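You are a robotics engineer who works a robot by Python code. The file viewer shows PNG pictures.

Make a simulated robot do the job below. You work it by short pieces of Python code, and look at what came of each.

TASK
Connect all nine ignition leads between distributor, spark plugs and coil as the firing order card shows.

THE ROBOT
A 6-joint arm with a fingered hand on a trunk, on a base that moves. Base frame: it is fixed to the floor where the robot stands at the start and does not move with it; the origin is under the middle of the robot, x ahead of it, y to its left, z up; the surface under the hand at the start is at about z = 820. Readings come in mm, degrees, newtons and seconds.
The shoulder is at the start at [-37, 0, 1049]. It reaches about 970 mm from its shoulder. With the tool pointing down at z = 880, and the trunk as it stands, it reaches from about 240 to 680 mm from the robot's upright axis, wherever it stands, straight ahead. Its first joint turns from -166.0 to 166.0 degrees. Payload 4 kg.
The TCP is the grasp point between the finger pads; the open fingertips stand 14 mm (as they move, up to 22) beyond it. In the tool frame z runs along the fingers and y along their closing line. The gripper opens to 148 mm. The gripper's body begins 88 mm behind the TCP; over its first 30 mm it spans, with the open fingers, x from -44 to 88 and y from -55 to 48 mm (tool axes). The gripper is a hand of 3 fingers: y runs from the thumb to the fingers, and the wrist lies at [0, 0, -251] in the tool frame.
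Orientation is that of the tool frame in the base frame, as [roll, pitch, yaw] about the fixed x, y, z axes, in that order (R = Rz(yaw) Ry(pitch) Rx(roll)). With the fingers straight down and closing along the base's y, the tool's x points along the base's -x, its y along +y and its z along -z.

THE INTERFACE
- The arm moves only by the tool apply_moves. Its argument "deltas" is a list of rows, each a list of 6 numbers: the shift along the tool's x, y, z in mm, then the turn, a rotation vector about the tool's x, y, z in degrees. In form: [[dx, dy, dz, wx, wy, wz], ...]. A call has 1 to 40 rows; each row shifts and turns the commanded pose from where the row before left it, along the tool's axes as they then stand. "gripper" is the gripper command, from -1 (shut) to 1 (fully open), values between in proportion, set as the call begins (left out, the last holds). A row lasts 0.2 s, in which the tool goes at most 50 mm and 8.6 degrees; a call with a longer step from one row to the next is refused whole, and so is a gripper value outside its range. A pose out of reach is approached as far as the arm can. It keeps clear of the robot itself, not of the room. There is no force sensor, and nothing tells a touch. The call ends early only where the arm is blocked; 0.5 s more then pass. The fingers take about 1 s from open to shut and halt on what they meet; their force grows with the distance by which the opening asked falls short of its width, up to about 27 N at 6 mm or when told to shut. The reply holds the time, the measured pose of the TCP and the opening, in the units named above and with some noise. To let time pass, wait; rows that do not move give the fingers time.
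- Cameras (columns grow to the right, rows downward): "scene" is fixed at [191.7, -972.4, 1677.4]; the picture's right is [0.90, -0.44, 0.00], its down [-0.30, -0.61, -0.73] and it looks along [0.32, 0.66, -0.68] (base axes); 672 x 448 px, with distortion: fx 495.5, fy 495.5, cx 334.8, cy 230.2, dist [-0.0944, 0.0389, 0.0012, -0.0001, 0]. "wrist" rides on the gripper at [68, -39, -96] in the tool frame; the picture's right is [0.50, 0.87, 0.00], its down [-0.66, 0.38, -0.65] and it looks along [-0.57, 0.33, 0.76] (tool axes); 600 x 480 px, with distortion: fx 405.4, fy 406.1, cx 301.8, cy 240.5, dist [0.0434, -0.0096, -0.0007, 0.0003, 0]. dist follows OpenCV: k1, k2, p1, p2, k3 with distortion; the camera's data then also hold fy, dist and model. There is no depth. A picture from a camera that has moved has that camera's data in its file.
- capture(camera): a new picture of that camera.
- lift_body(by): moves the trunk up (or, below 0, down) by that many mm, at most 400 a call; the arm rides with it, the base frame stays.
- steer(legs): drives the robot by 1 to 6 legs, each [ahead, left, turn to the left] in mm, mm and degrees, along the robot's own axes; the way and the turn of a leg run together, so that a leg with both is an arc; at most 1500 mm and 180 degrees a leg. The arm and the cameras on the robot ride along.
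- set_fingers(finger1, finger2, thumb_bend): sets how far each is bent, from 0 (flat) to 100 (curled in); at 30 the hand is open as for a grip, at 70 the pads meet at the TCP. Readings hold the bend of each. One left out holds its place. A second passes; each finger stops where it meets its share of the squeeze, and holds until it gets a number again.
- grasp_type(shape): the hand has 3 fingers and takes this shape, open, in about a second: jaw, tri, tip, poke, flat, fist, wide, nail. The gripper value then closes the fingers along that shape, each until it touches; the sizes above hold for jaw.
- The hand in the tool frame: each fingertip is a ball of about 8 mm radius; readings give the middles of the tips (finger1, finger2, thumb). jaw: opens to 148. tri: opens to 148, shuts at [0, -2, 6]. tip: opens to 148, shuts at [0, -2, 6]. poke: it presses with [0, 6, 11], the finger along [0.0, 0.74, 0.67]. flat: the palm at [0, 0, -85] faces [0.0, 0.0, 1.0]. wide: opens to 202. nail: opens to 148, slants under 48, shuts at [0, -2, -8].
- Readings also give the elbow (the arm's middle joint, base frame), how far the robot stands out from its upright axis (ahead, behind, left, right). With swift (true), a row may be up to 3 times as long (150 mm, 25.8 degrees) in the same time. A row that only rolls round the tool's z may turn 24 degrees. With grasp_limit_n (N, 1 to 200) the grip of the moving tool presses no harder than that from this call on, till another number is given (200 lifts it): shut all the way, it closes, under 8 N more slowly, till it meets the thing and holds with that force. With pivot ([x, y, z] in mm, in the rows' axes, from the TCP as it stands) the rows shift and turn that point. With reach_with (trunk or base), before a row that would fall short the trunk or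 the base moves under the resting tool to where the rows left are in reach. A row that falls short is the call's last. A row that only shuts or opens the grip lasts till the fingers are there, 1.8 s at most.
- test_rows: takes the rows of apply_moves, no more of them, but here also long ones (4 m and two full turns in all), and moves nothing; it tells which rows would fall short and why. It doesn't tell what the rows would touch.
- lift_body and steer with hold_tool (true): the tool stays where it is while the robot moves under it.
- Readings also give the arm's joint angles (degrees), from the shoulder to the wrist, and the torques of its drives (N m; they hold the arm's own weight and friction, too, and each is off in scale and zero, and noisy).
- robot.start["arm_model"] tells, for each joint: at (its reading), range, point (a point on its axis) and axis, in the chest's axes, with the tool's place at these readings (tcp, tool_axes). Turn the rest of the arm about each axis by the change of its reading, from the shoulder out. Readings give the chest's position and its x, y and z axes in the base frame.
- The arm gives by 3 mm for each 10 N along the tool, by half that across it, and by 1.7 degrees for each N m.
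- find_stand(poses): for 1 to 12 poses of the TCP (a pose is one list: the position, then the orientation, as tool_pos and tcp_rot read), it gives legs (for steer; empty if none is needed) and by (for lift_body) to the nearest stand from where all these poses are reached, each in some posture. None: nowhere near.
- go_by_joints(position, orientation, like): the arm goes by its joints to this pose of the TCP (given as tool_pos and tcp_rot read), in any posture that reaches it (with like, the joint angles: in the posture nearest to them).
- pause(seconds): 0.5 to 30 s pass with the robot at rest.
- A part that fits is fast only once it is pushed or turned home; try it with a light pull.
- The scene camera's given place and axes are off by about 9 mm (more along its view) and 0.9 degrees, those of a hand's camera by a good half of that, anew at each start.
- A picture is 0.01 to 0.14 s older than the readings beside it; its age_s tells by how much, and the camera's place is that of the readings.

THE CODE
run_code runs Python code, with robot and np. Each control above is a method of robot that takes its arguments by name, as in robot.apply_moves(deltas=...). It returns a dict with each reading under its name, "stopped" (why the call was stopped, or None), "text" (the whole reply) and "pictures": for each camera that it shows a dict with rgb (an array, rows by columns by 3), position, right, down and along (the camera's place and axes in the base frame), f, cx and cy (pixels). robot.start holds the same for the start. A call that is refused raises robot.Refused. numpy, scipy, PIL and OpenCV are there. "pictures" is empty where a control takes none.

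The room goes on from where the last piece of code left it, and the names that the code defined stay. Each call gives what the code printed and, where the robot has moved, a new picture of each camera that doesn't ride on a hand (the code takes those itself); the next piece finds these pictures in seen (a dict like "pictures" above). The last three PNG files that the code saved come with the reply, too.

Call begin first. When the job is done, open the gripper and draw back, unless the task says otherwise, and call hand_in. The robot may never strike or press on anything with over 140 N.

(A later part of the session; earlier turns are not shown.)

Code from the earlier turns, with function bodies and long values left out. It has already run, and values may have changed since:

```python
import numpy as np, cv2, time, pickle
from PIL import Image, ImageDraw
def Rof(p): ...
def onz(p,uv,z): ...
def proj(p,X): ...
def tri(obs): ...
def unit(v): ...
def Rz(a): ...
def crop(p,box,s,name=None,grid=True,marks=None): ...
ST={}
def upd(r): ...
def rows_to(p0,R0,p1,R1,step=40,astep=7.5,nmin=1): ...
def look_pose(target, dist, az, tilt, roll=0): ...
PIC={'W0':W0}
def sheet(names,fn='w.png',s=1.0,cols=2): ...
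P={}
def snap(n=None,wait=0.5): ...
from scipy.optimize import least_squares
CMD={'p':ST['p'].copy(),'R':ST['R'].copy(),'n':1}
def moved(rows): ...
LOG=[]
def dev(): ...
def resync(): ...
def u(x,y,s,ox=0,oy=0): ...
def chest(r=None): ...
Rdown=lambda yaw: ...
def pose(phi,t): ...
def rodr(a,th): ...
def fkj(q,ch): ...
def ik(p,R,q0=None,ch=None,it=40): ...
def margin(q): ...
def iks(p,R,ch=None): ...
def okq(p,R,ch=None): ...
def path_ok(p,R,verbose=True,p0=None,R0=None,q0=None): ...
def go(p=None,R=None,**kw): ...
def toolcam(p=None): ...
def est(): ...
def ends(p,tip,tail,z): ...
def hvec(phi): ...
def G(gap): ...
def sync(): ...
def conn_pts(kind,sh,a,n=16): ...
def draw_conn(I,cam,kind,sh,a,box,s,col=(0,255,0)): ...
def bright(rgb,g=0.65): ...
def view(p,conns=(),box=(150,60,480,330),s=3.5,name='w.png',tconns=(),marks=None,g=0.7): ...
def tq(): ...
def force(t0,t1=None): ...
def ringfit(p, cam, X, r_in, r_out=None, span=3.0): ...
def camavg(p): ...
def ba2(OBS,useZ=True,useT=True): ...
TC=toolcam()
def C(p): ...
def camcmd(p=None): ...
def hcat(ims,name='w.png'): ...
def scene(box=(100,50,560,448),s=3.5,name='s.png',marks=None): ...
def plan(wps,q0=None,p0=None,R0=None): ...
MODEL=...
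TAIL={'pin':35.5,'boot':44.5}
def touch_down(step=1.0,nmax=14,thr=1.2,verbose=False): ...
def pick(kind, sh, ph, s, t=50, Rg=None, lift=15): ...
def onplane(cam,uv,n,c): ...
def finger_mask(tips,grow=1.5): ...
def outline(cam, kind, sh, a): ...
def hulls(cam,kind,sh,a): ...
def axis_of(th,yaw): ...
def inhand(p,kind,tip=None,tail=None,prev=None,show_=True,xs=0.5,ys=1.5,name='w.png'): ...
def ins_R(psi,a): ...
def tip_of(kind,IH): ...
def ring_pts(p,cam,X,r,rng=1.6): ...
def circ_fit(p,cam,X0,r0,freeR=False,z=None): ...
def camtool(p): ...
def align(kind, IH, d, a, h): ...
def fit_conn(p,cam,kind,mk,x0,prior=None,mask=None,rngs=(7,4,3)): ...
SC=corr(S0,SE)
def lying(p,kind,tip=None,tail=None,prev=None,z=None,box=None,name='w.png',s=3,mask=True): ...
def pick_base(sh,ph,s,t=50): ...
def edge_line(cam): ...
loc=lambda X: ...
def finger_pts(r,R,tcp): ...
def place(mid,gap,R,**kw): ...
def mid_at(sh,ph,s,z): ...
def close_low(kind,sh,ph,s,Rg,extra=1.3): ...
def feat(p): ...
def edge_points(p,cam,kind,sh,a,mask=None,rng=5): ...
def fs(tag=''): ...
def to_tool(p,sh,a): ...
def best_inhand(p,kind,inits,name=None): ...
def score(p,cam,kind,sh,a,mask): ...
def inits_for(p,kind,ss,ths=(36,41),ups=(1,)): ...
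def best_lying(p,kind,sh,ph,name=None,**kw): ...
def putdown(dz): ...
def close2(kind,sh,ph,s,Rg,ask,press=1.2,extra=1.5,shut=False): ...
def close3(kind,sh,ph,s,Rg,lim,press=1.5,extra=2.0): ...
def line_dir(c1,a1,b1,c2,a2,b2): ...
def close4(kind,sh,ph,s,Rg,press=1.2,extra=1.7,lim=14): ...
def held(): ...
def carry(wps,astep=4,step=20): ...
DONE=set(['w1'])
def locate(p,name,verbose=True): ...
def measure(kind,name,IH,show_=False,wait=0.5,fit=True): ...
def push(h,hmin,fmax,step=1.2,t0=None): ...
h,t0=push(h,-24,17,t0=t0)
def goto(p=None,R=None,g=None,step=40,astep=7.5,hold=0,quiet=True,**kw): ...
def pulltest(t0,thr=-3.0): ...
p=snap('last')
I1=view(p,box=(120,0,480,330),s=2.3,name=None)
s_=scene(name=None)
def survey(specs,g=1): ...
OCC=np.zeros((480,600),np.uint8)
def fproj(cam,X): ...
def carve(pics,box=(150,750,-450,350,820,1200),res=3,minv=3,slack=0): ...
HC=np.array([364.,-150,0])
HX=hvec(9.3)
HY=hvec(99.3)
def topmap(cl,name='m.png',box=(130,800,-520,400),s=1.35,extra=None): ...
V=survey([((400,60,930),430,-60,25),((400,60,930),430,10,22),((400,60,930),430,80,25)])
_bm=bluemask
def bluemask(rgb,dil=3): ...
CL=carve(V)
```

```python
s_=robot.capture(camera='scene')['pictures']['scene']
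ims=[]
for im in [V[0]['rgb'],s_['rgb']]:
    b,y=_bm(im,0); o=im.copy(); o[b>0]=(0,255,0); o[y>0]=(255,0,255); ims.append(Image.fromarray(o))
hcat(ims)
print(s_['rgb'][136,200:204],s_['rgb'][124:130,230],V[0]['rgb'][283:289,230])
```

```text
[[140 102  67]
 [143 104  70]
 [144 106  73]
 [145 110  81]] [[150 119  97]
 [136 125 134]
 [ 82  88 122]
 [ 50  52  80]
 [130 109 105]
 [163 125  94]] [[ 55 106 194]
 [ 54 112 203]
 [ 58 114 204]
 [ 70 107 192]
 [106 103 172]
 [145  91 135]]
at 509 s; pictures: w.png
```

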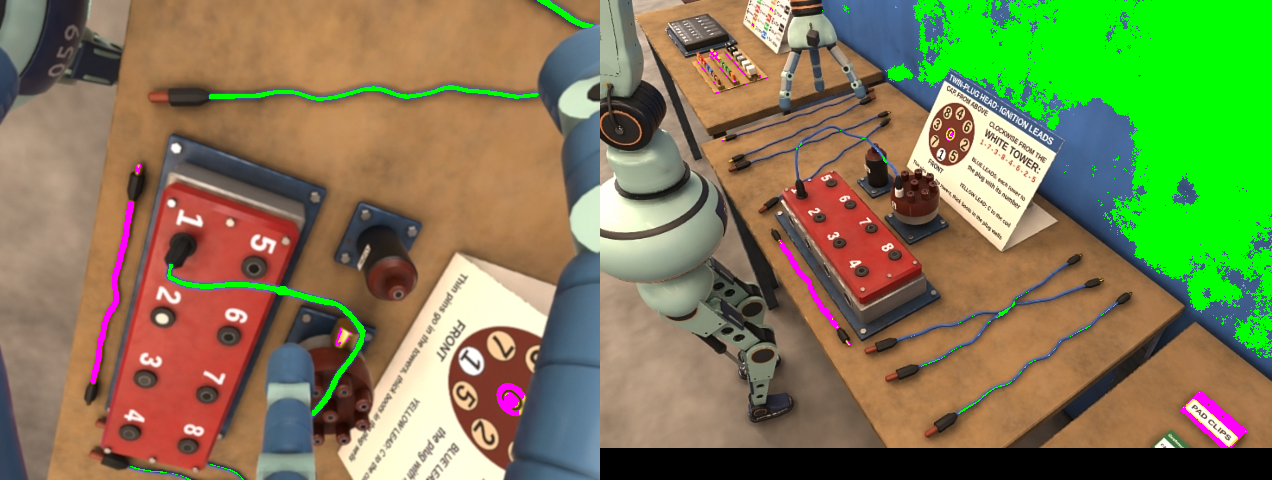

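```python
def bluemask(rgb,dil=2):
    im=rgb.astype(np.float32);R_,G_,B_=im[...,0],im[...,1],im[...,2];sc=rgb.shape[1]==672
    b=((B_-R_)/(R_+B_+25)>(0.08 if sc else 0.3))&(B_>G_*(1.18 if sc else 1.33))
    y=(R_>130)&(G_>0.6*R_)&(B_<0.33*R_)
    k=np.ones((2*dil+1,2*dil+1),np.uint8);return cv2.dilate(b.astype(np.uint8),k),cv2.dilate(y.astype(np.uint8),k)
CL=carve(V); CL[1]=CL[1][CL[1][:,0]<650]; topmap(CL,s=1.0)
```

```text
at 509 s; pictures: m.png
```

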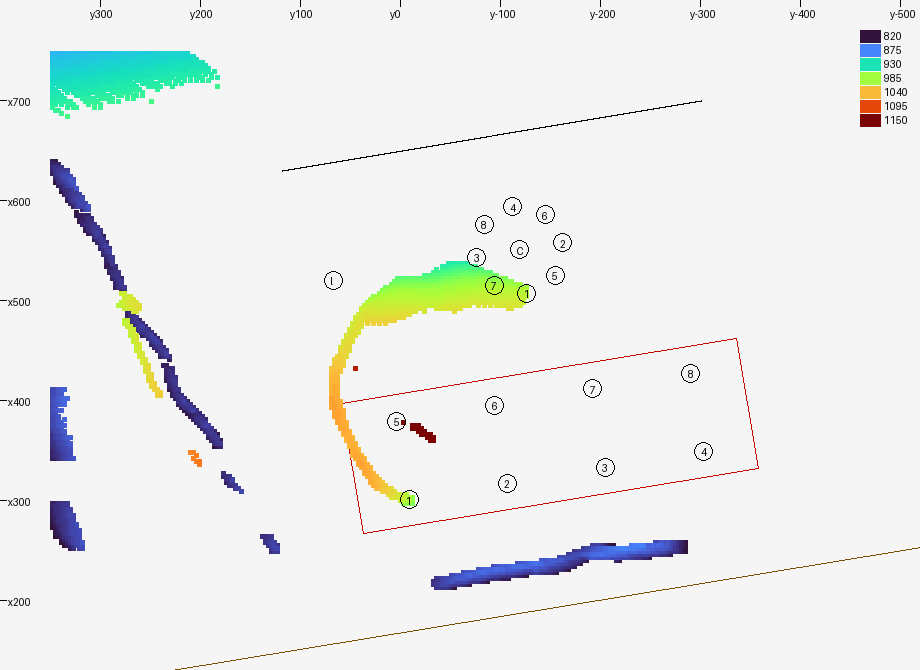

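```python
R_=pose(180,0); th=np.array([0,-82,6.])
def thumb_to(X,R,**kw): return go(np.array(X,float)-R@th,R,**kw)
go((560,0,1150),pose(200,0)); thumb_to((540,-45,1060),R_); sync(); thumb_to((540,-45,980),R_,step=15)
thumb_to((450,-55,985),R_,step=8); s1=scene(name=None)
thumb_to((500,-50,985),R_,step=10); thumb_to((520,-50,1100),R_,step=20); s2=scene(name=None)
p=survey([((430,-40,930),400,10,15)])[0]
hcat([crop(s1,(160,70,360,230),3),crop(s2,(160,70,360,230),3),Image.fromarray(p['rgb'])])
```

```text
at 524 s; pictures: scene, w.png
```

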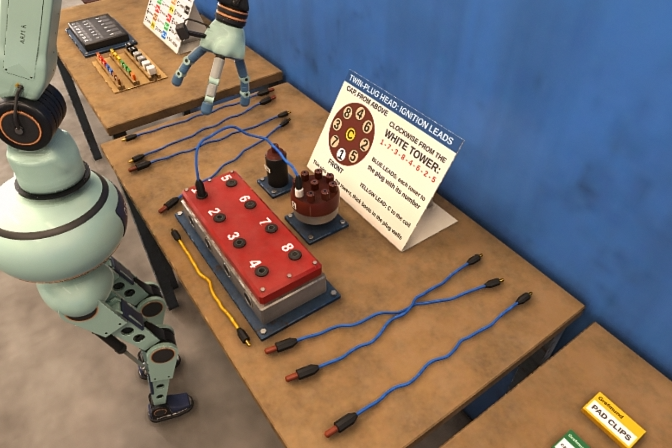

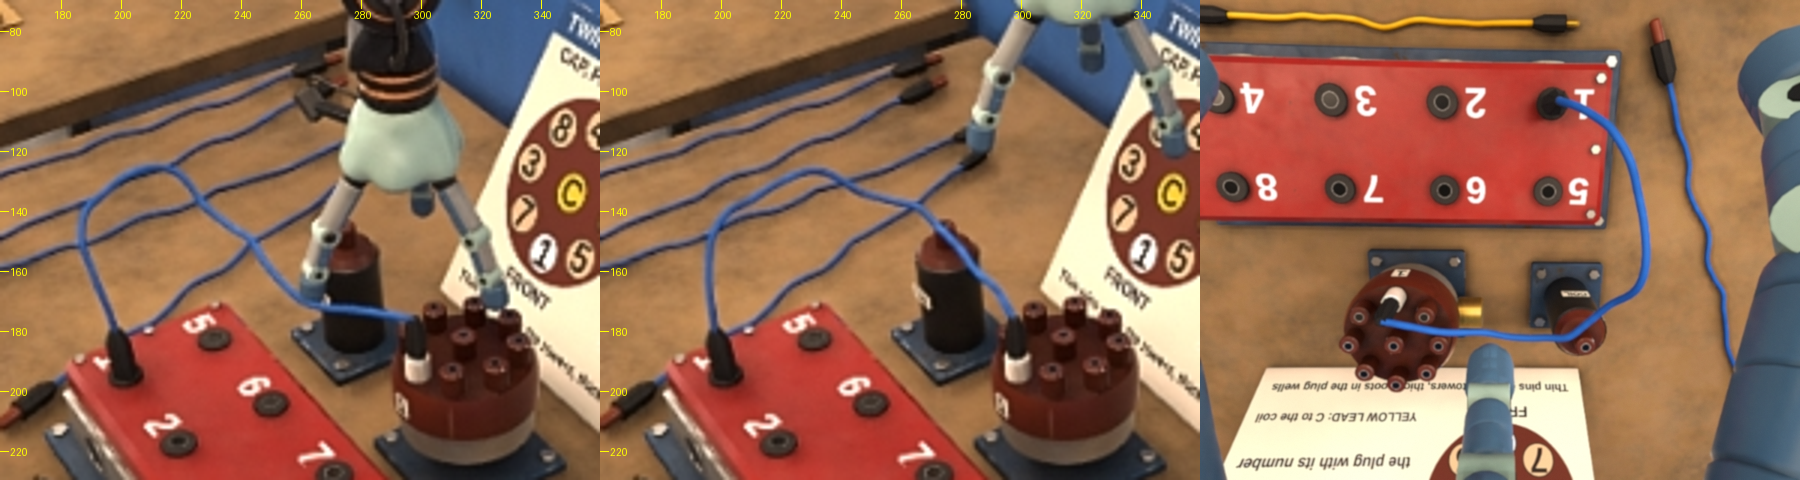

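```python
print(ends('F0',u(139,451,1.5),u(273,457,1.5),829.3))
sh,ph=lying(PIC['F0'],'boot',u(139,451,1.5),u(273,457,1.5),name=None)
def hover(kind,sh,ph,s,t=50,via=(),gap=44,back=25,z=848,show_=True):
    Rg=pose(ph,t);r=gap/2+8;tcp=lambda m:m-Rg@np.array([0,r/2,6])
    wps=list(via)+[(tcp(mid_at(sh,ph,s+back+10,z+45)),Rg),(tcp(mid_at(sh,ph,s+back,z)),Rg)]
    ok,q=plan(wps)
    if not ok: raise RuntimeError('plan')
    for w_ in wps[:-1]: go(*w_,g=G(gap),astep=6,step=25)
    sync(); go(*wps[-1],step=15); p=snap('hov'); 
    return best_lying(p,kind,sh,ph,name='w.png' if show_ else None,box=(130,30,460,330),s=2.6)
sh,ph=hover('boot',sh,ph,24,via=[((400,220,1150),pose(220,0)),((330,190,1010),pose(205,25))],back=10)
```

```text
(array([190.47,  91.17, 829.3 ]), array([252.31, 121.49, 829.3 ]), np.float64(-153.8800025214666), np.float64(68.87582307939684))
len 68.9 lying sh [212.11 102.68 829.3 ] ph -153.9 res 0.10 n 167
path: margin 25 jump 7 min|q5| 62 end [-15.   3.   0. 110.  -1.  62. -24.]
path: margin 31 jump 4 min|q5| 62 end [-15.  21.   0. 116.  -6.  63.  -5.]
path: margin 29 jump 5 min|q5| 64 end [-11.  42.   0. 118. -13.  65.  -3.]
path: margin 29 jump 3 min|q5| 60 end [-11.  48.   0. 117. -14.  60.  -2.]
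score 137 lying sh [212.19 102.08 829.3 ] ph -149.9 res 0.26 n 141
at 532 s; pictures: scene, w.png
```

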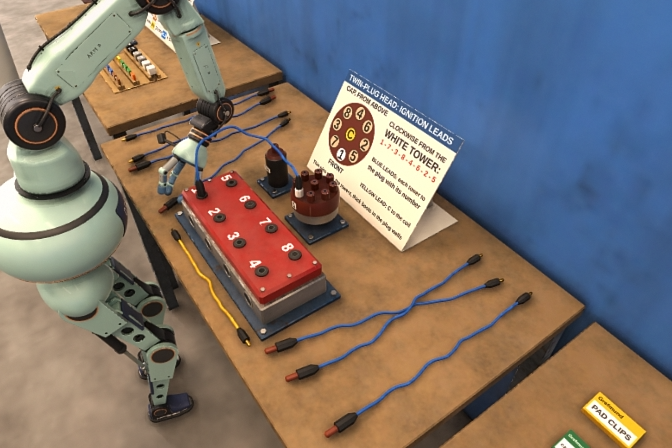

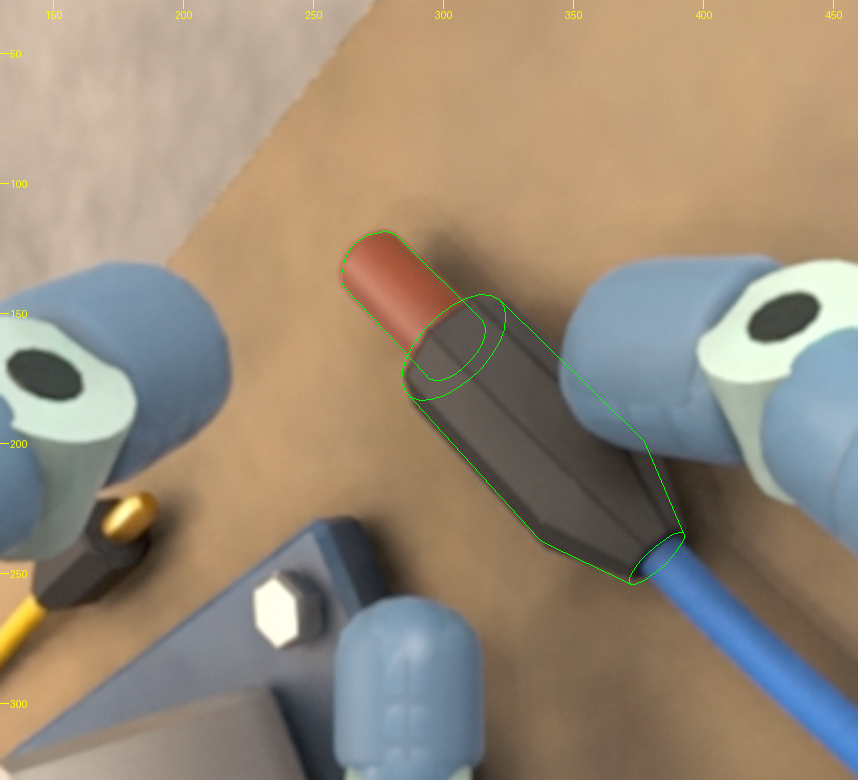

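```python
def track(p,kind,IH,name=None):
    tips=p['tips'];xm=(tips[0,0]+tips[1,0])/2*.6+tips[2,0]*.2;gc=(tips[0]+tips[1])/2
    th0=np.degrees(np.arctan2(-IH[1][1],IH[1][2]));piv=IH[0]+IH[1]*((gc-IH[0])@IH[1]);s0=(IH[0]-piv)@IH[1]
    mk=lambda x:(x[:3],axis_of(x[3],x[4]))
    def prior(x):
        sh,a=mk(x);c=sh+a*((gc-sh)@a); return np.array([(c[0]-xm)/.5*3,x[4]/1.5*3,((sh-c)@a-s0)/2])
    best=None;mask=finger_mask(tips)
    for dth in (0,-3,-6,-10,3):
        a=axis_of(th0+dth,0)
        x,E,r=fit_conn(p,TC,kind,mk,np.r_[piv+a*s0,th0+dth,0],prior,mask,rngs=(3,2));sc=score(p,TC,kind,*mk(x),mask)
        if best is None or sc>best[0]: best=(sc,x)
    sc,x=best;sh,a=mk(x);m=np.cross([1,0,0],a)
    print('track score %.0f theta %.1f yaw %.1f tip'%(sc,x[3],x[4]),tip_of(kind,(sh,a)),'s',-(tips-sh)@a,'up',(tips-sh)@m)
    if name: view(p,tconns=[(kind,sh,a)],box=(200,90,390,300),s=3.2,name=name)
    return sh,a
def grip(kind,sh,ph,s,t=50,lim=14,settle=4,extra=1.7):
    Rg=pose(ph,t); place(mid_at(sh,ph,s+5,838),{'pin':34,'boot':38}[kind],Rg,step=6); close4(kind,sh,ph,s,Rg,lim=lim,extra=extra)
    goto(CMD['p']+[0,0,14],step=3); p=snap('g1'); IH=best_inhand(p,kind,inits_for(p,kind,(s-4,s-1,s+2),ths=(86-t,91-t),ups=(0,2.5)))
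    p=snap('g2',settle); IH=track(p,kind,IH,'w.png'); fs(); return IH
IH=grip('boot',sh,ph,24,lim=16)
```

```text
contact 841.8 [ 0.34 -0.06  1.32] [0.33 1.76 0.47]
ask 20.6 [64.0, 64.0, 64.0] [[16.6, 8.8, 6.2], [-17.1, 8.6, 5.7], [-0.3, -18.6, 6.1]]
shut 14.7 [66.0, 66.0, 68.0] [[14.7, 7.7, 5.6], [-14.6, 6.6, 5.0], [-0.3, -10.0, 5.1]]
[-0.44 -0.28  1.22]
score 112 inhand sh [-0.64 -5.95 23.64] theta 37.6 yaw -0.0 tip [ -0.64 -20.    41.85] res 0.27 n 111 | finger s [23.   23.8  12.21] up [ 0.38 -0.01 14.53]
track score 112 theta 37.3 yaw -0.0 tip [ -0.42 -19.05  42.04] s [23.59 22.54 13.8 ] up [ 0.43 -0.85 15.61]
 14.3 [66.0, 65.0, 68.0] [[14.3, 8.8, 4.7], [-15.3, 9.2, 6.3], [-0.4, -9.2, 3.3]]
at 545 s; pictures: scene, w.png
```

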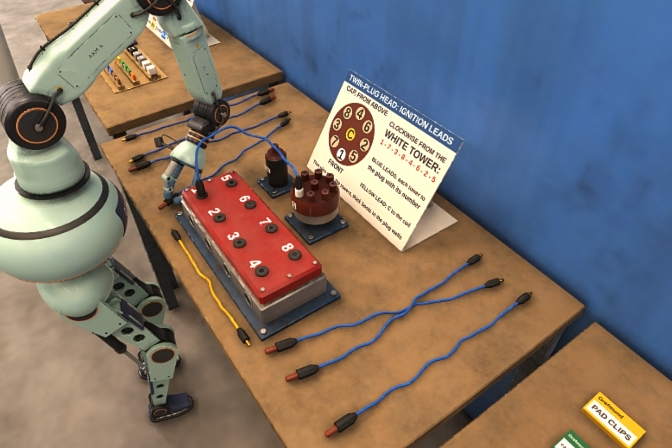

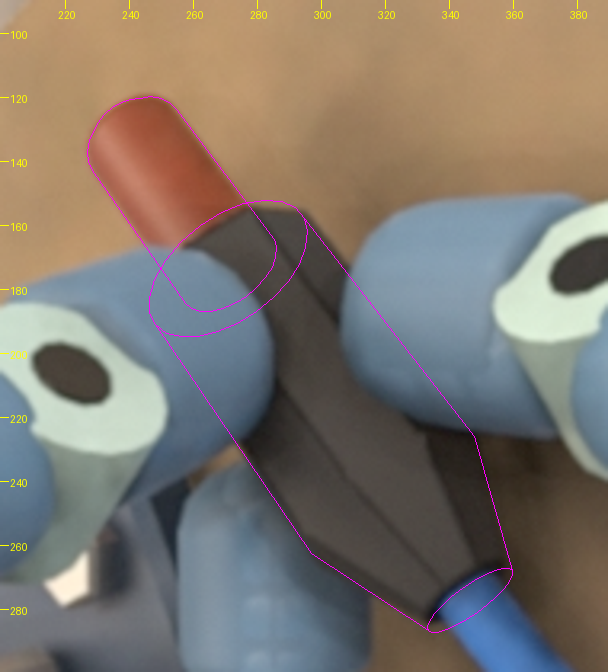

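```python
def measure(kind,name,IH,show_=False,wait=0.5,fit=True):
    p=snap('last',wait);cam,t,R=camtool(p)
    if fit: IH=track(p,kind,IH)
    X=locate(p,name)
    if X is None: X=P[name].copy()
    tip=t+R@tip_of(kind,IH);a=R@IH[1]
    print('tip-socket',tip-X,'tilt',np.degrees(a[:2]))
    if show_: view(p,tconns=[(kind,)+IH],box=(130,40,430,310),s=2.8,marks=[tuple(proj(cam,X)),tuple(proj(cam,np.r_[tip[:2],X[2]]))+((255,0,255),)])
    return IH,X-tip,a
def at(kind,IH,X,psi):
    Ri=ins_R(psi,IH[1]); return (np.array(X,float)-Ri@tip_of(kind,IH),Ri)
tgt=P['w5']
carry([((290,160,930),pose(210,45)),((370,170,1060),pose(235,10)),at('boot',IH,(390,90,1070),255),at('boot',IH,(379,0,1065),260),at('boot',IH,tgt+[0,0,35],260)])
sync(); go(*at('boot',IH,tgt+[0,0,16],260),step=10); IH,d,a=measure('boot','w5',IH); align('boot',IH,d,a,11); IH,d,a=measure('boot','w5',IH,True)
```

```text
path: margin 30 jump 3 min|q5| 60 end [-16.  39.   0. 112. -11.  69.  -5.]
path: margin 27 jump 5 min|q5| 54 end [-13.   9.   0. 120.  -9.  54. -36.]
path: margin 22 jump 11 min|q5| 47 end [  29.    8.    0.  121.   43.   65. -129.]
path: margin 29 jump 4 min|q5| 68 end [  40.   15.    0.  111.   36.   74. -138.]
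path: margin 25 jump 3 min|q5| 62 end [  39.   26.    0.  116.   40.   62. -147.]
carried 13.9 [66.0, 65.0, 68.0] [[13.7, 8.1, 5.1], [-14.2, 8.0, 4.6], [-0.1, -9.0, 4.7]]
track score 92 theta 35.7 yaw -0.1 tip [ -0.22 -18.44  42.58] s [22.94 23.26 13.26] up [ 0.34  0.71 14.45]
rings [('w5', np.float64(6.72))] off [-0.4  0.2 -0.8] rms 0.24
tip-socket [-0.59  0.77 17.71] tilt [0.59 1.31]
track score 94 theta 35.4 yaw -0.0 tip [ -0.19 -18.26  42.9 ] s [23.09 23.43 13.51] up [ 0.39  0.77 14.57]
rings [('w5', np.float64(6.71))] off [-1.09 -0.43 -1.02] rms 0.29
tip-socket [ 0.37  0.25 10.93] tilt [0.01 0.23]
at 558 s; pictures: scene, w.png
```

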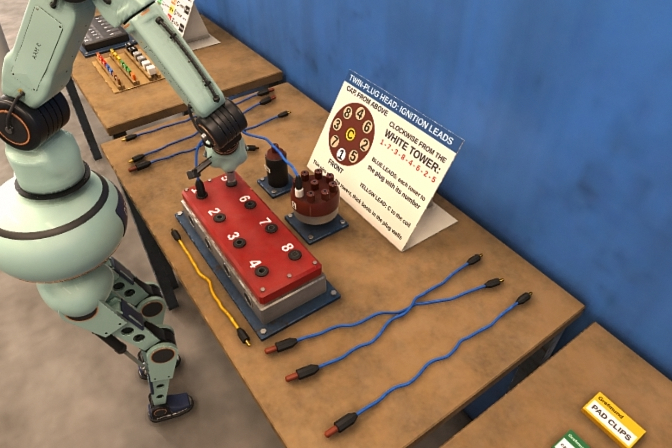

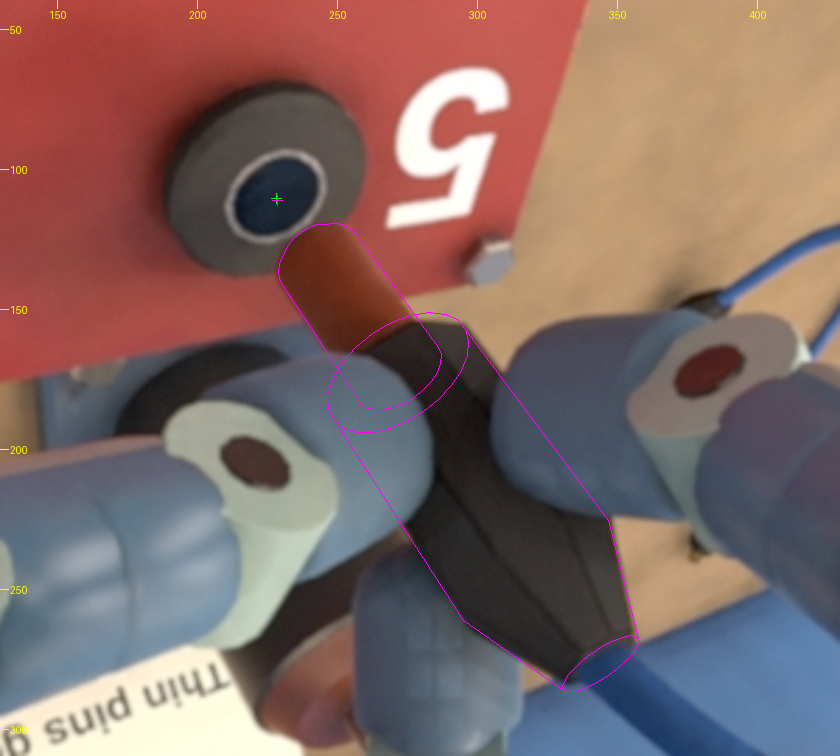

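```python
def insert(kind,IH,d,a):
    align(kind,IH,d,a,5); h,t0=push(5,-7,6.5,step=1.5)
    if h>-4.5: print('BLOCKED early at',h); return False,h,t0
    depth={'pin':13.3,'boot':23}[kind]
    h,t0=push(h,-depth-14,17,step=1.5,t0=t0); fs()
    return (h<-depth-4 and force(t0)[2]>14),h,t0
def release(psi,name,gap=40,back=100):
    goto(g=G(gap),hold=3,grasp_limit_n=200); goto(CMD['p']-CMD['R'][:,2]*25+hvec(psi)*10,step=6); p=snap('rel'); I1=view(p,box=(120,0,480,330),s=2,name=None)
    goto(CMD['p']-CMD['R'][:,2]*back,g=G(60),step=12); DONE.add(name); return I1
ok,h,t0=insert('boot',IH,d,a); print(ok)
if ok:
    pulltest(t0); I1=release(260,'w5'); s_=scene(name=None); hcat([I1,crop(s_,(160,70,360,230),4.5)])
```

```text
2.1:(0,1,-1.1) 0.6:(0,-0,0.0) -0.9:(-0,-0,0.1) -2.4:(-0,-0,-0.4) -3.9:(-0,-0,-0.2) -5.4:(0,0,-0.7) -6.9:(-0,0,-0.1) -8.4:(-0,0,1.1)
-9.9:(1,1,1.8) -11.4:(-1,1,3.1) -12.9:(0,1,1.2) -14.4:(-0,0,2.7) -15.9:(1,2,1.5) -17.4:(-0,0,4.9) -18.9:(0,1,7.6) -20.4:(-0,0,9.1) -21.9:(-0,1,11.0) -23.4:(-1,-0,9.9) -24.9:(-1,-0,9.2) -26.4:(-0,-1,9.7) -27.9:(-0,0,8.0) -29.4:(1,1,11.1) -30.9:(1,0,14.4) -32.4:(1,0,17.4)
 15.5 [65.0, 65.0, 68.0] [[14.2, 9.6, 5.7], [-15.1, 10.8, 4.7], [-0.2, -7.0, 3.1]]
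True
pull 14.0 10.5 9.3 5.7 2.3 -0.5 -3.1
press 16.2
at 583 s; pictures: scene, w.png
```

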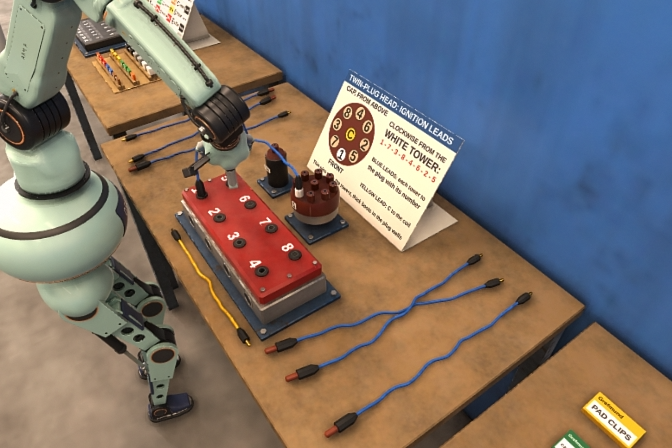

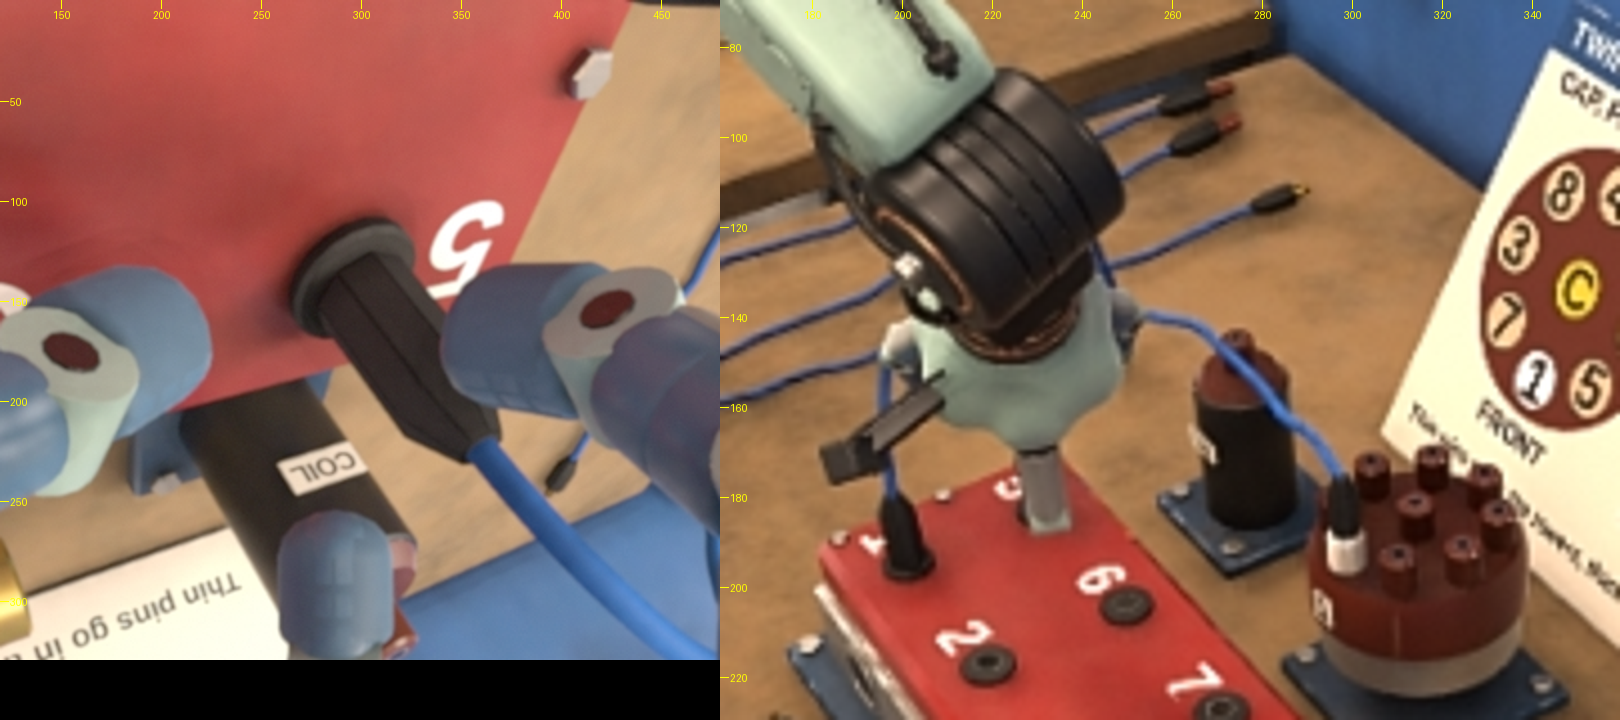

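```python
go((400,-50,1200),pose(250,0),g=1)
V=survey([((480,220,880),450,-30,25),((500,230,870),420,30,22),((500,230,870),420,75,30)])
CL=carve(V,box=(150,700,-250,450,820,1200)); topmap(CL,s=0.9,box=(130,750,-300,480)); sheet(V,s=1,cols=3)
```

```text
at 593 s; pictures: scene, m.png, w.png
```

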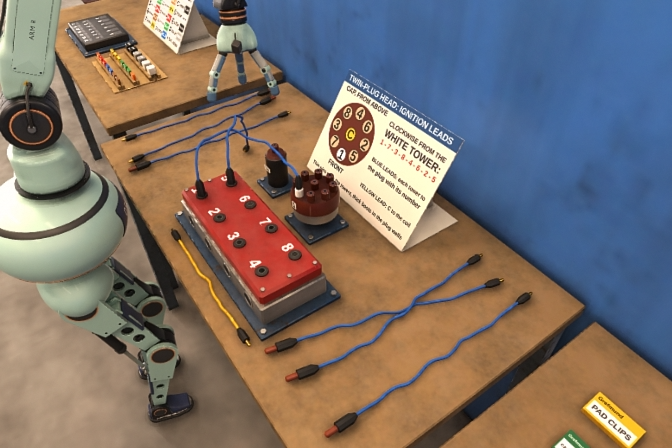

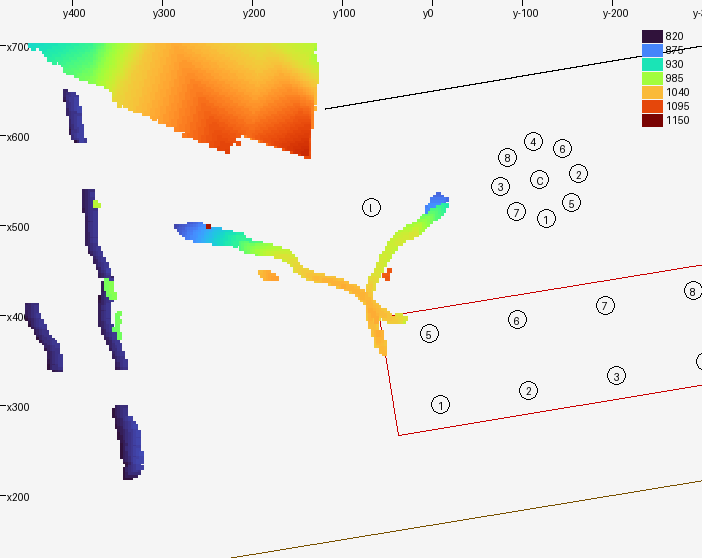

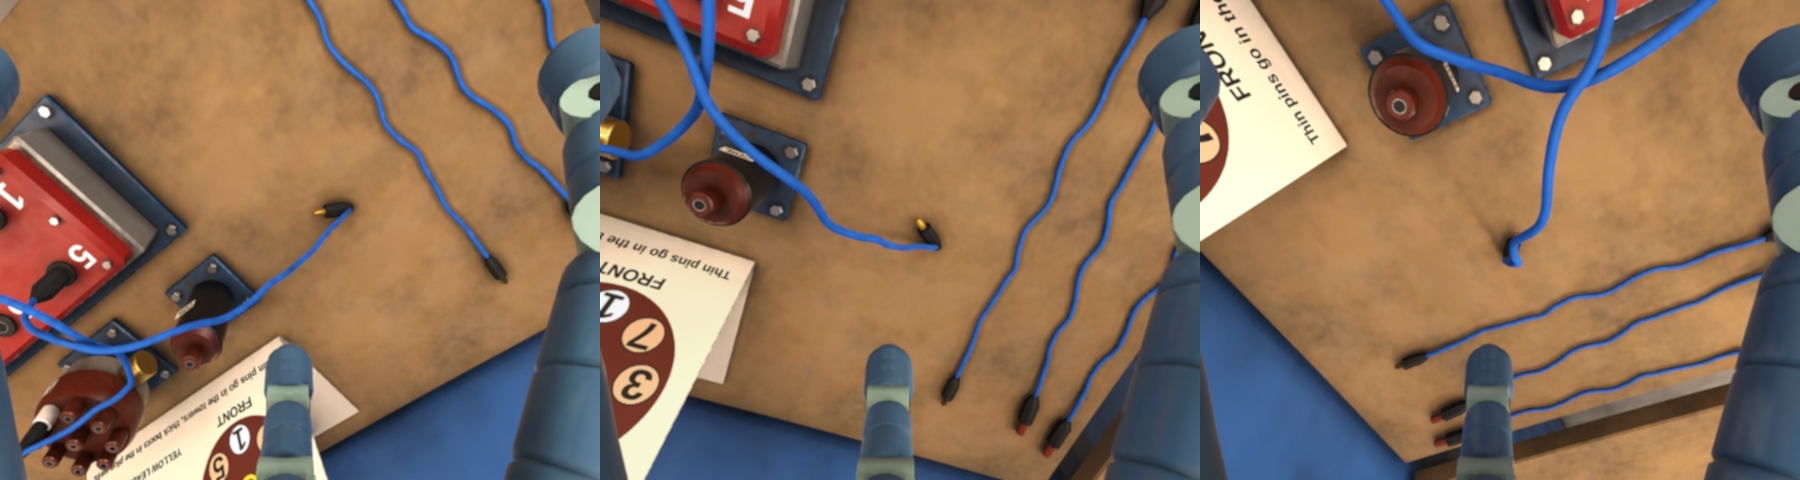

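```python
def fit3d(pics,kind,tip,tail,name='w.png',s=5):
    a=unit(tip-tail);x=np.r_[tail+a*TAIL[kind],0,0];e1=unit(np.cross(a,[.3,.2,1]));e2=np.cross(a,e1);mk=lambda x:(x[:3],unit(a+np.radians(x[3])*e1+np.radians(x[4])*e2))
    for rng in (4,2.5,2):
        Es=[edge_points(p,C(p),kind,*mk(x),finger_mask(p['tips']),rng) for p in pics]
        def res(x):
            out=[]
            for p,E in zip(pics,Es):
                H=hulls(C(p),kind,*mk(x));r=np.array([cv2.pointPolygonTest(H[k],(float(e[0]),float(e[1])),True) for e,k,w in E]);w=np.array([w for e,k,w in E]);out.append(np.sign(r)*np.sqrt(np.log1p((r/1.0)**2))*w)
            return np.concatenate(out)
        x=least_squares(res,x,max_nfev=20,jac=lambda x:np.array([(res(x+d)-res(x-d))/.2 for d in np.eye(5)*.1]).T).x
    sh,a=mk(x);print('sh',sh,'axis',a,'heading %.0f dip %.0f'%(np.degrees(np.arctan2(a[1],a[0])),np.degrees(np.arcsin(-a[2]))),'tip',sh-a*MODEL[kind][0][0])
    if name:
        ims=[]
        for p in pics:
            c=proj(C(p),sh-a*10);hw=int(np.clip(405*42/np.linalg.norm(sh-C(p)['position']),40,130));ims.append(view(p,[(kind,sh,a)],box=(c[0]-hw,c[1]-hw,c[0]+hw,c[1]+hw),s=420/(2*hw),name=None))
        hcat(ims,name)
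    return sh,a
tip,e=tri([(C(V[0]),(316,213)),(C(V[1]),(319,222))]); tail,e2=tri([(C(V[0]),(351,208)),(C(V[1]),(337,246)),(C(V[2]),(315,262))]); print(tip,e,tail,e2,np.linalg.norm(tip-tail))
sh,a=fit3d(V,'pin',tip,tail)
print(line_dir(C(V[0]),(349,210),(320,244),C(V[1]),(335,247),(295,247)))
```

```text
[478.96 246.78 847.87] [0.17, 0.17] [494.86 282.25 839.44] [3.07, 1.87, 3.42] 39.77236067337793
sh [484.1  256.43 842.12] axis [-0.5  -0.78  0.37] heading -123 dip -22 tip [477.43 246.04 847.06]
[ 0.01 -0.67  0.74]
at 593 s; pictures: w.png
```

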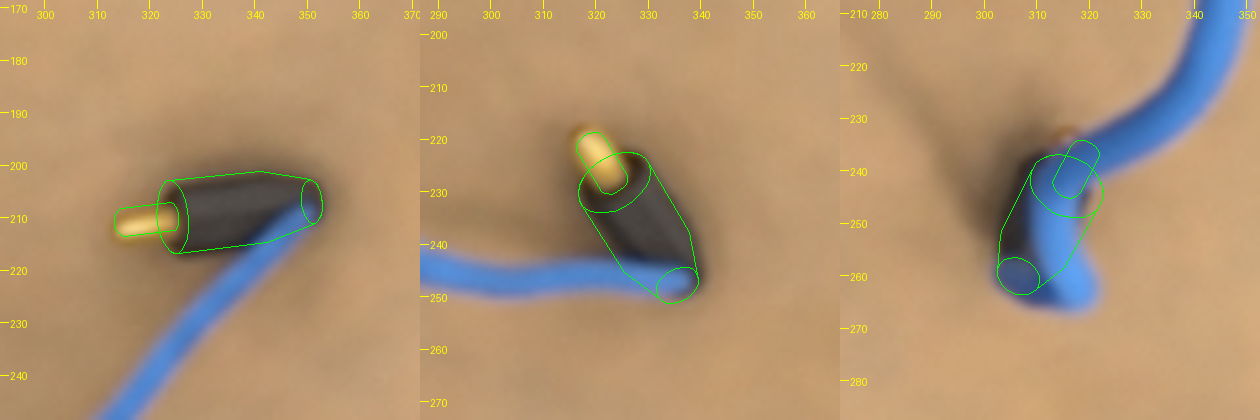

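```python
def ch_at(x,y,hd=0):
    cp,cR=chest(); b=ST['r']['robot x, y, heading']; Rr=Rz(hd-b[2]); return Rr@(cp-[b[0],b[1],0])+[x,y,0],Rr@cR
ph=237;shp=np.array([484,256,828.])
for bx,by in [(6,115),(-8,200),(25,0),(38,-80)]:
    b_,R_=pick_base(shp,ph,18); print((bx,by),okq(b_,R_,ch_at(bx,by)),okq(b_-15*hvec(ph)+[0,0,60],R_,ch_at(bx,by)),'t5:',[okq(P['t5']+[0,0,25],pose(ps,-35),ch_at(bx,by)) for ps in (0,10)])
```

```text
(6, 115)   45/  98/ -22   44/ 103/ -24 t5: ['  20/ 113/ 155', '  33/ 104/ 149']
(-8, 200)   55/  91/ -25   55/  95/ -26 t5: ['      --     x', '      --     x']
(25, 0)       --     x       --     x t5: ['  57/  96/ 167', '  60/  93/ 160']
(38, -80)       --     x       --     x t5: ['     lim     x', '  69/  90/ 167']
at 593 s; pictures: none, as the robot has not moved
```

```python
Rg=pose(ph,50); tcp=lambda m,gap:m-Rg@np.array([0,(gap/2+8)/2,6])
wps=[((500,330,1120),pose(260,0)),((520,340,1000),pose(237,25)),(tcp(mid_at(shp,ph,40,895),44),Rg),(tcp(mid_at(shp,ph,35,855),44),Rg)]
ok,q=plan(wps)
for w_ in wps[:-1]: go(*w_,g=G(44),astep=6,step=25)
sync(); go(*wps[-1],step=10); p=snap('hov'); view(p,[('pin',sh,a)],box=(100,30,460,330),s=2.8);
```

```text
path: margin 47 jump 7 min|q5| 65 end [-24.  24.   0.  86.  -2.  66. -56.]
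path: margin 29 jump 6 min|q5| 68 end [-28.  51.   0.  62. -14.  86. -24.]
path: margin 10 jump 6 min|q5| 90 end [-28.  72.   0.  45. -24. 105. -24.]
path: margin 12 jump 2 min|q5| 102 end [-28.  76.   0.  43. -24. 102. -24.]
at 601 s; pictures: scene, w.png
```

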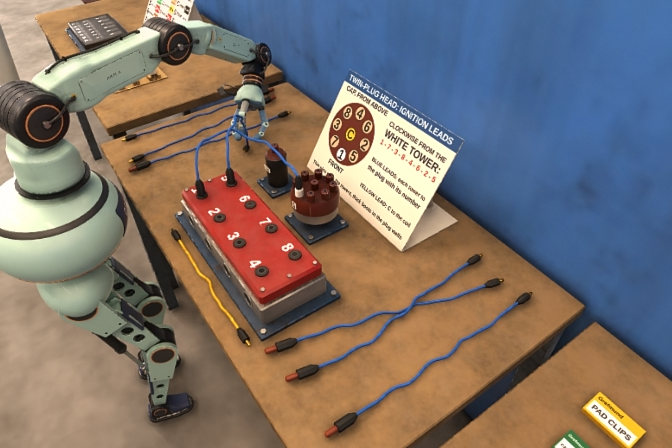

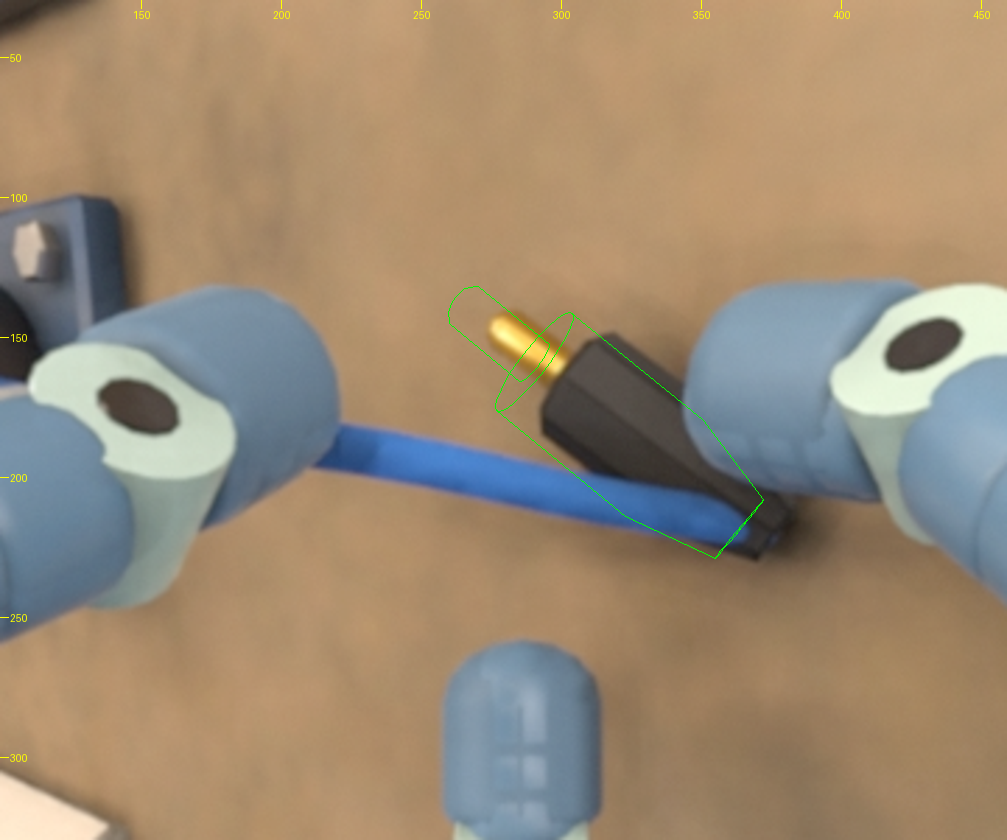

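```python
tip,e=tri([(C(V[0]),(313,213)),(C(V[1]),(318,219)),(C(p),(275,144))]); tail,e2=tri([(C(V[0]),(352,207)),(C(V[1]),(337,247)),(C(p),(378,221))]); print(tip,e,tail,e2,np.linalg.norm(tip-tail))
sh,a=fit3d([V[0],V[1],p],'pin',tip,tail)
d=line_dir(C(V[1]),(335,247),(295,247),C(p),(365,218),(222,189)); ph=np.degrees(np.arctan2(a[1],a[0])); print(d@Rz(ph))
```

```text
[479.48 244.44 840.04] [2.02, 1.59, 0.86] [502.97 285.71 822.5 ] [1.4, 0.86, 0.67] 50.61995432618032
sh [486.44 258.   835.26] axis [-0.48 -0.81  0.33] heading -121 dip -19 tip [480.03 247.21 839.65]
[0.49 0.12 0.86]
at 601 s; pictures: w.png
```

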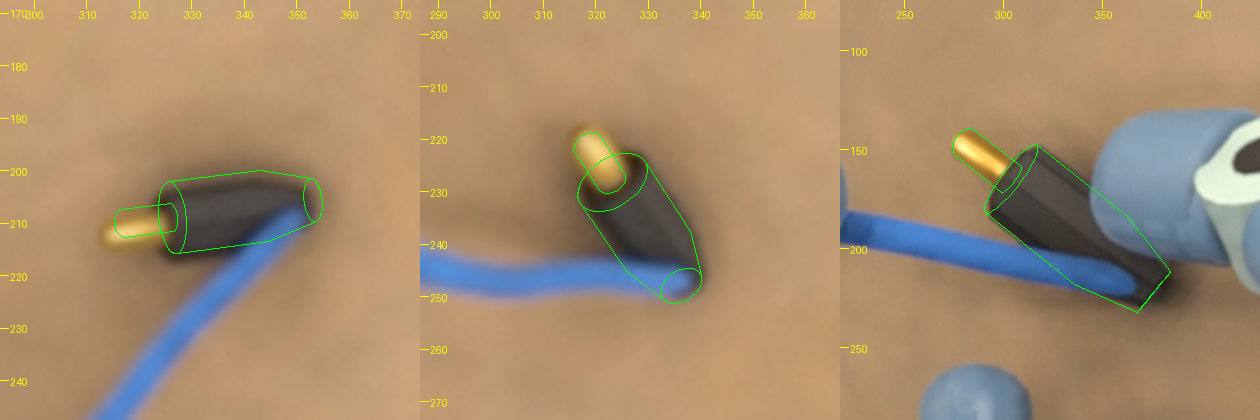

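```python
ph=239; shp=np.array([486.8,258.6,828]); Rg=pose(ph,50); Lf=hvec(ph+90)
def m_(s,z,l=0): return mid_at(shp,ph,s,z)+l*Lf
print(okq(m_(66,842,22)-Rg@np.array([0,25,6]),Rg))
place(m_(50,852),44,Rg,step=6); place(m_(62,842),84,Rg,hold=2,step=6); place(m_(62,841,23),84,Rg,step=6); place(m_(27,840,23),84,Rg,step=6); p1=snap()
place(m_(27,840,0),84,Rg,step=4); p2=snap(); place(m_(24,838),62,Rg,hold=2,step=4); place(m_(23,836),42,Rg,hold=2,step=4); sync(); p=snap('hov')
hcat([view(x,box=(80,40,500,400),s=1.45,name=None) for x in (p1,p2,p)])
```

```text
--     x
at 611 s; pictures: scene, w.png
```

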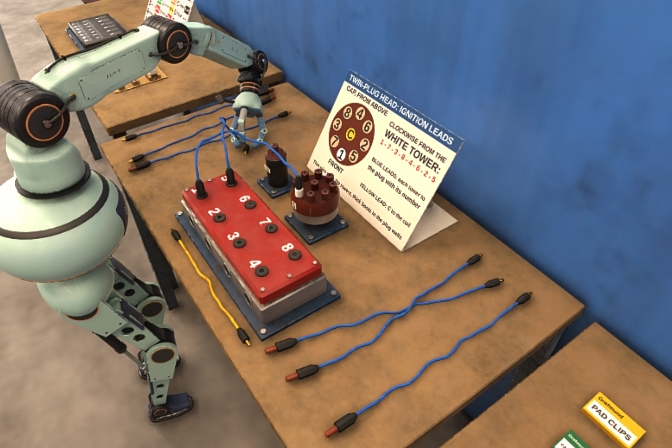

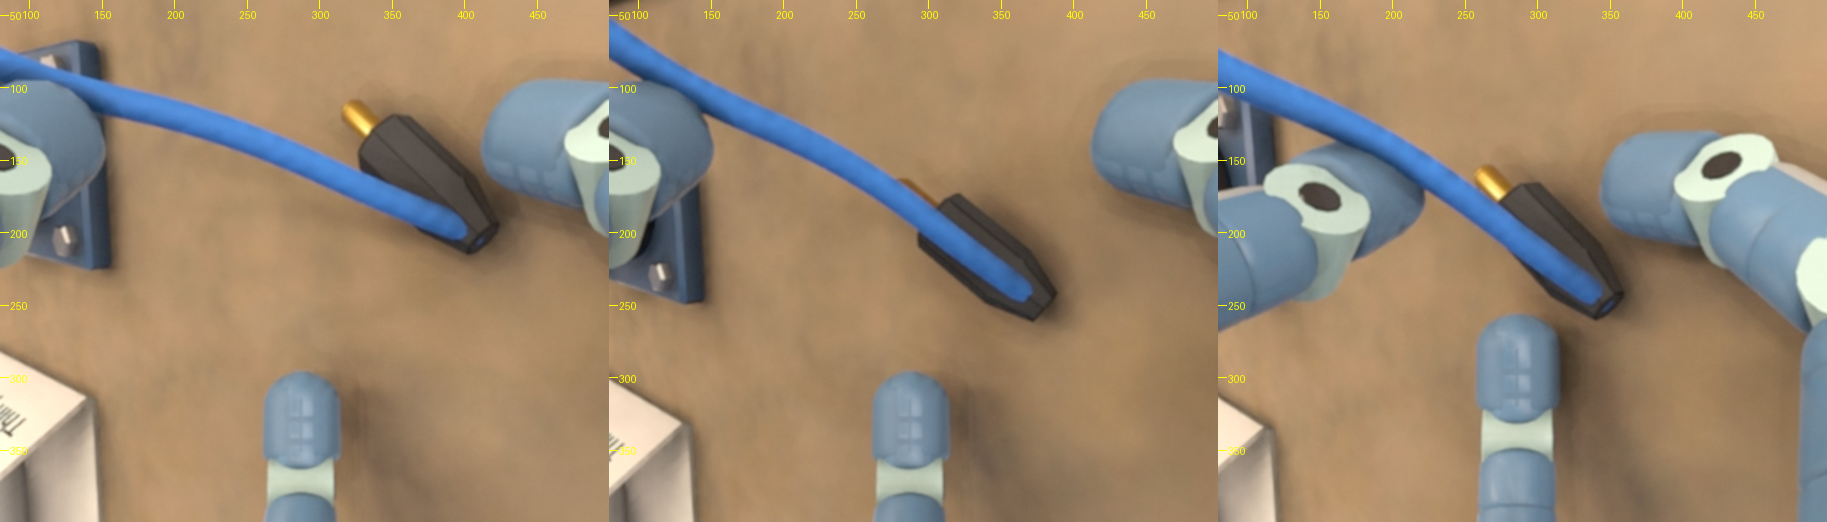

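```python
sh,ph=lying(p,'pin',(262,158),(349,249),name=None)
Rg=pose(ph,50); place(mid_at(sh,ph,20,833),32,Rg,hold=2,step=4); F,t0=touch_down(step=0.8,thr=1.2); print(CMD['p'],F)
goto(CMD['p']+[0,0,-0.5],g=G(15),hold=3,grasp_limit_n=8); fs(); goto(CMD['p']+[0,0,5],step=3); p1=snap()
tl=sh-33*hvec(ph); c0=CMD['p'].copy(); R0=CMD['R'].copy()
for k in (15,30,45):
    v=Rz(k)@(c0-tl); go(tl+v,Rz(k)@R0,astep=4)
fs(); p2=snap(); goto(CMD['p']+[0,0,-3],step=3); goto(CMD['p']+[0,0,2],g=G(40),hold=3); goto(CMD['p']+[0,0,5]); sync(); p=snap('hov')
hcat([view(x,box=(80,40,500,400),s=1.45,name=None) for x in (p1,p2,p)])
```

```text
len 51.2 lying sh [484.8  249.87 827.8 ] ph -113.7 res 0.12 n 78
[491.57 265.33 840.65] [0.6  0.73 2.23]
 15.7 [66.0, 66.0, 66.0] [[15.0, 7.0, 5.9], [-14.3, 6.6, 5.7], [0.5, -14.2, 4.6]]
 13.6 [64.0, 65.0, 67.0] [[16.0, 8.7, 6.5], [-13.7, 7.7, 5.6], [0.5, -14.0, 5.3]]
at 625 s; pictures: scene, w.png
```

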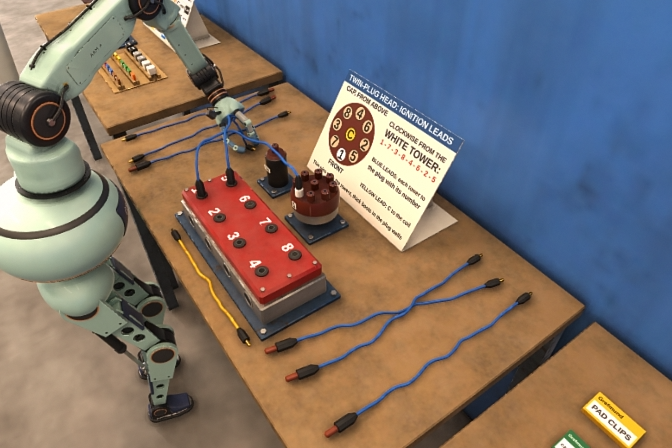

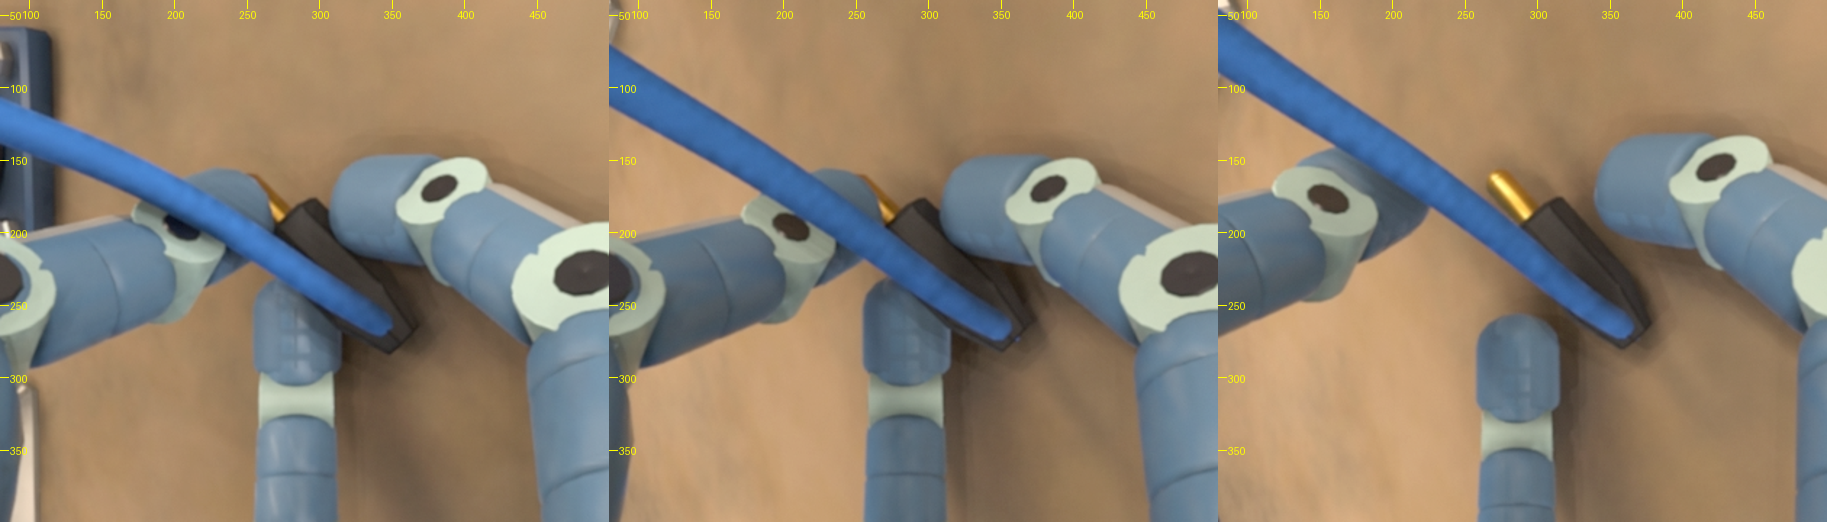

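```python
c0=CMD['p'].copy(); hd=np.degrees(np.arctan2(CMD['R'][1,2],CMD['R'][0,2])); print(hd)
for dip,zt in ((0,827.8),(17,824.7)):
    A=onz(C(p),(271,162),zt+48.5*np.sin(np.radians(dip)));B=onz(C(p),(367,273),zt);print(dip,A,B,np.linalg.norm(A-B),np.degrees(np.arctan2(*(A-B)[1::-1])))
goto(c0-hvec(hd)*25+[0,0,4],step=6); p2=snap(); view(p2,box=(120,40,460,330),s=2.6); scene((215,115,285,175),10);
```

```text
-68.59924743214292
0 [518.3  237.12 827.8 ] [496.05 287.68 827.8 ] 55.23426867950171 -66.24403430552837
17 [508.32 242.28 838.88] [498.2  287.68 824.7 ] 48.62672680215318 -77.42569632490698
at 627 s; pictures: scene, w.png, s.png
```

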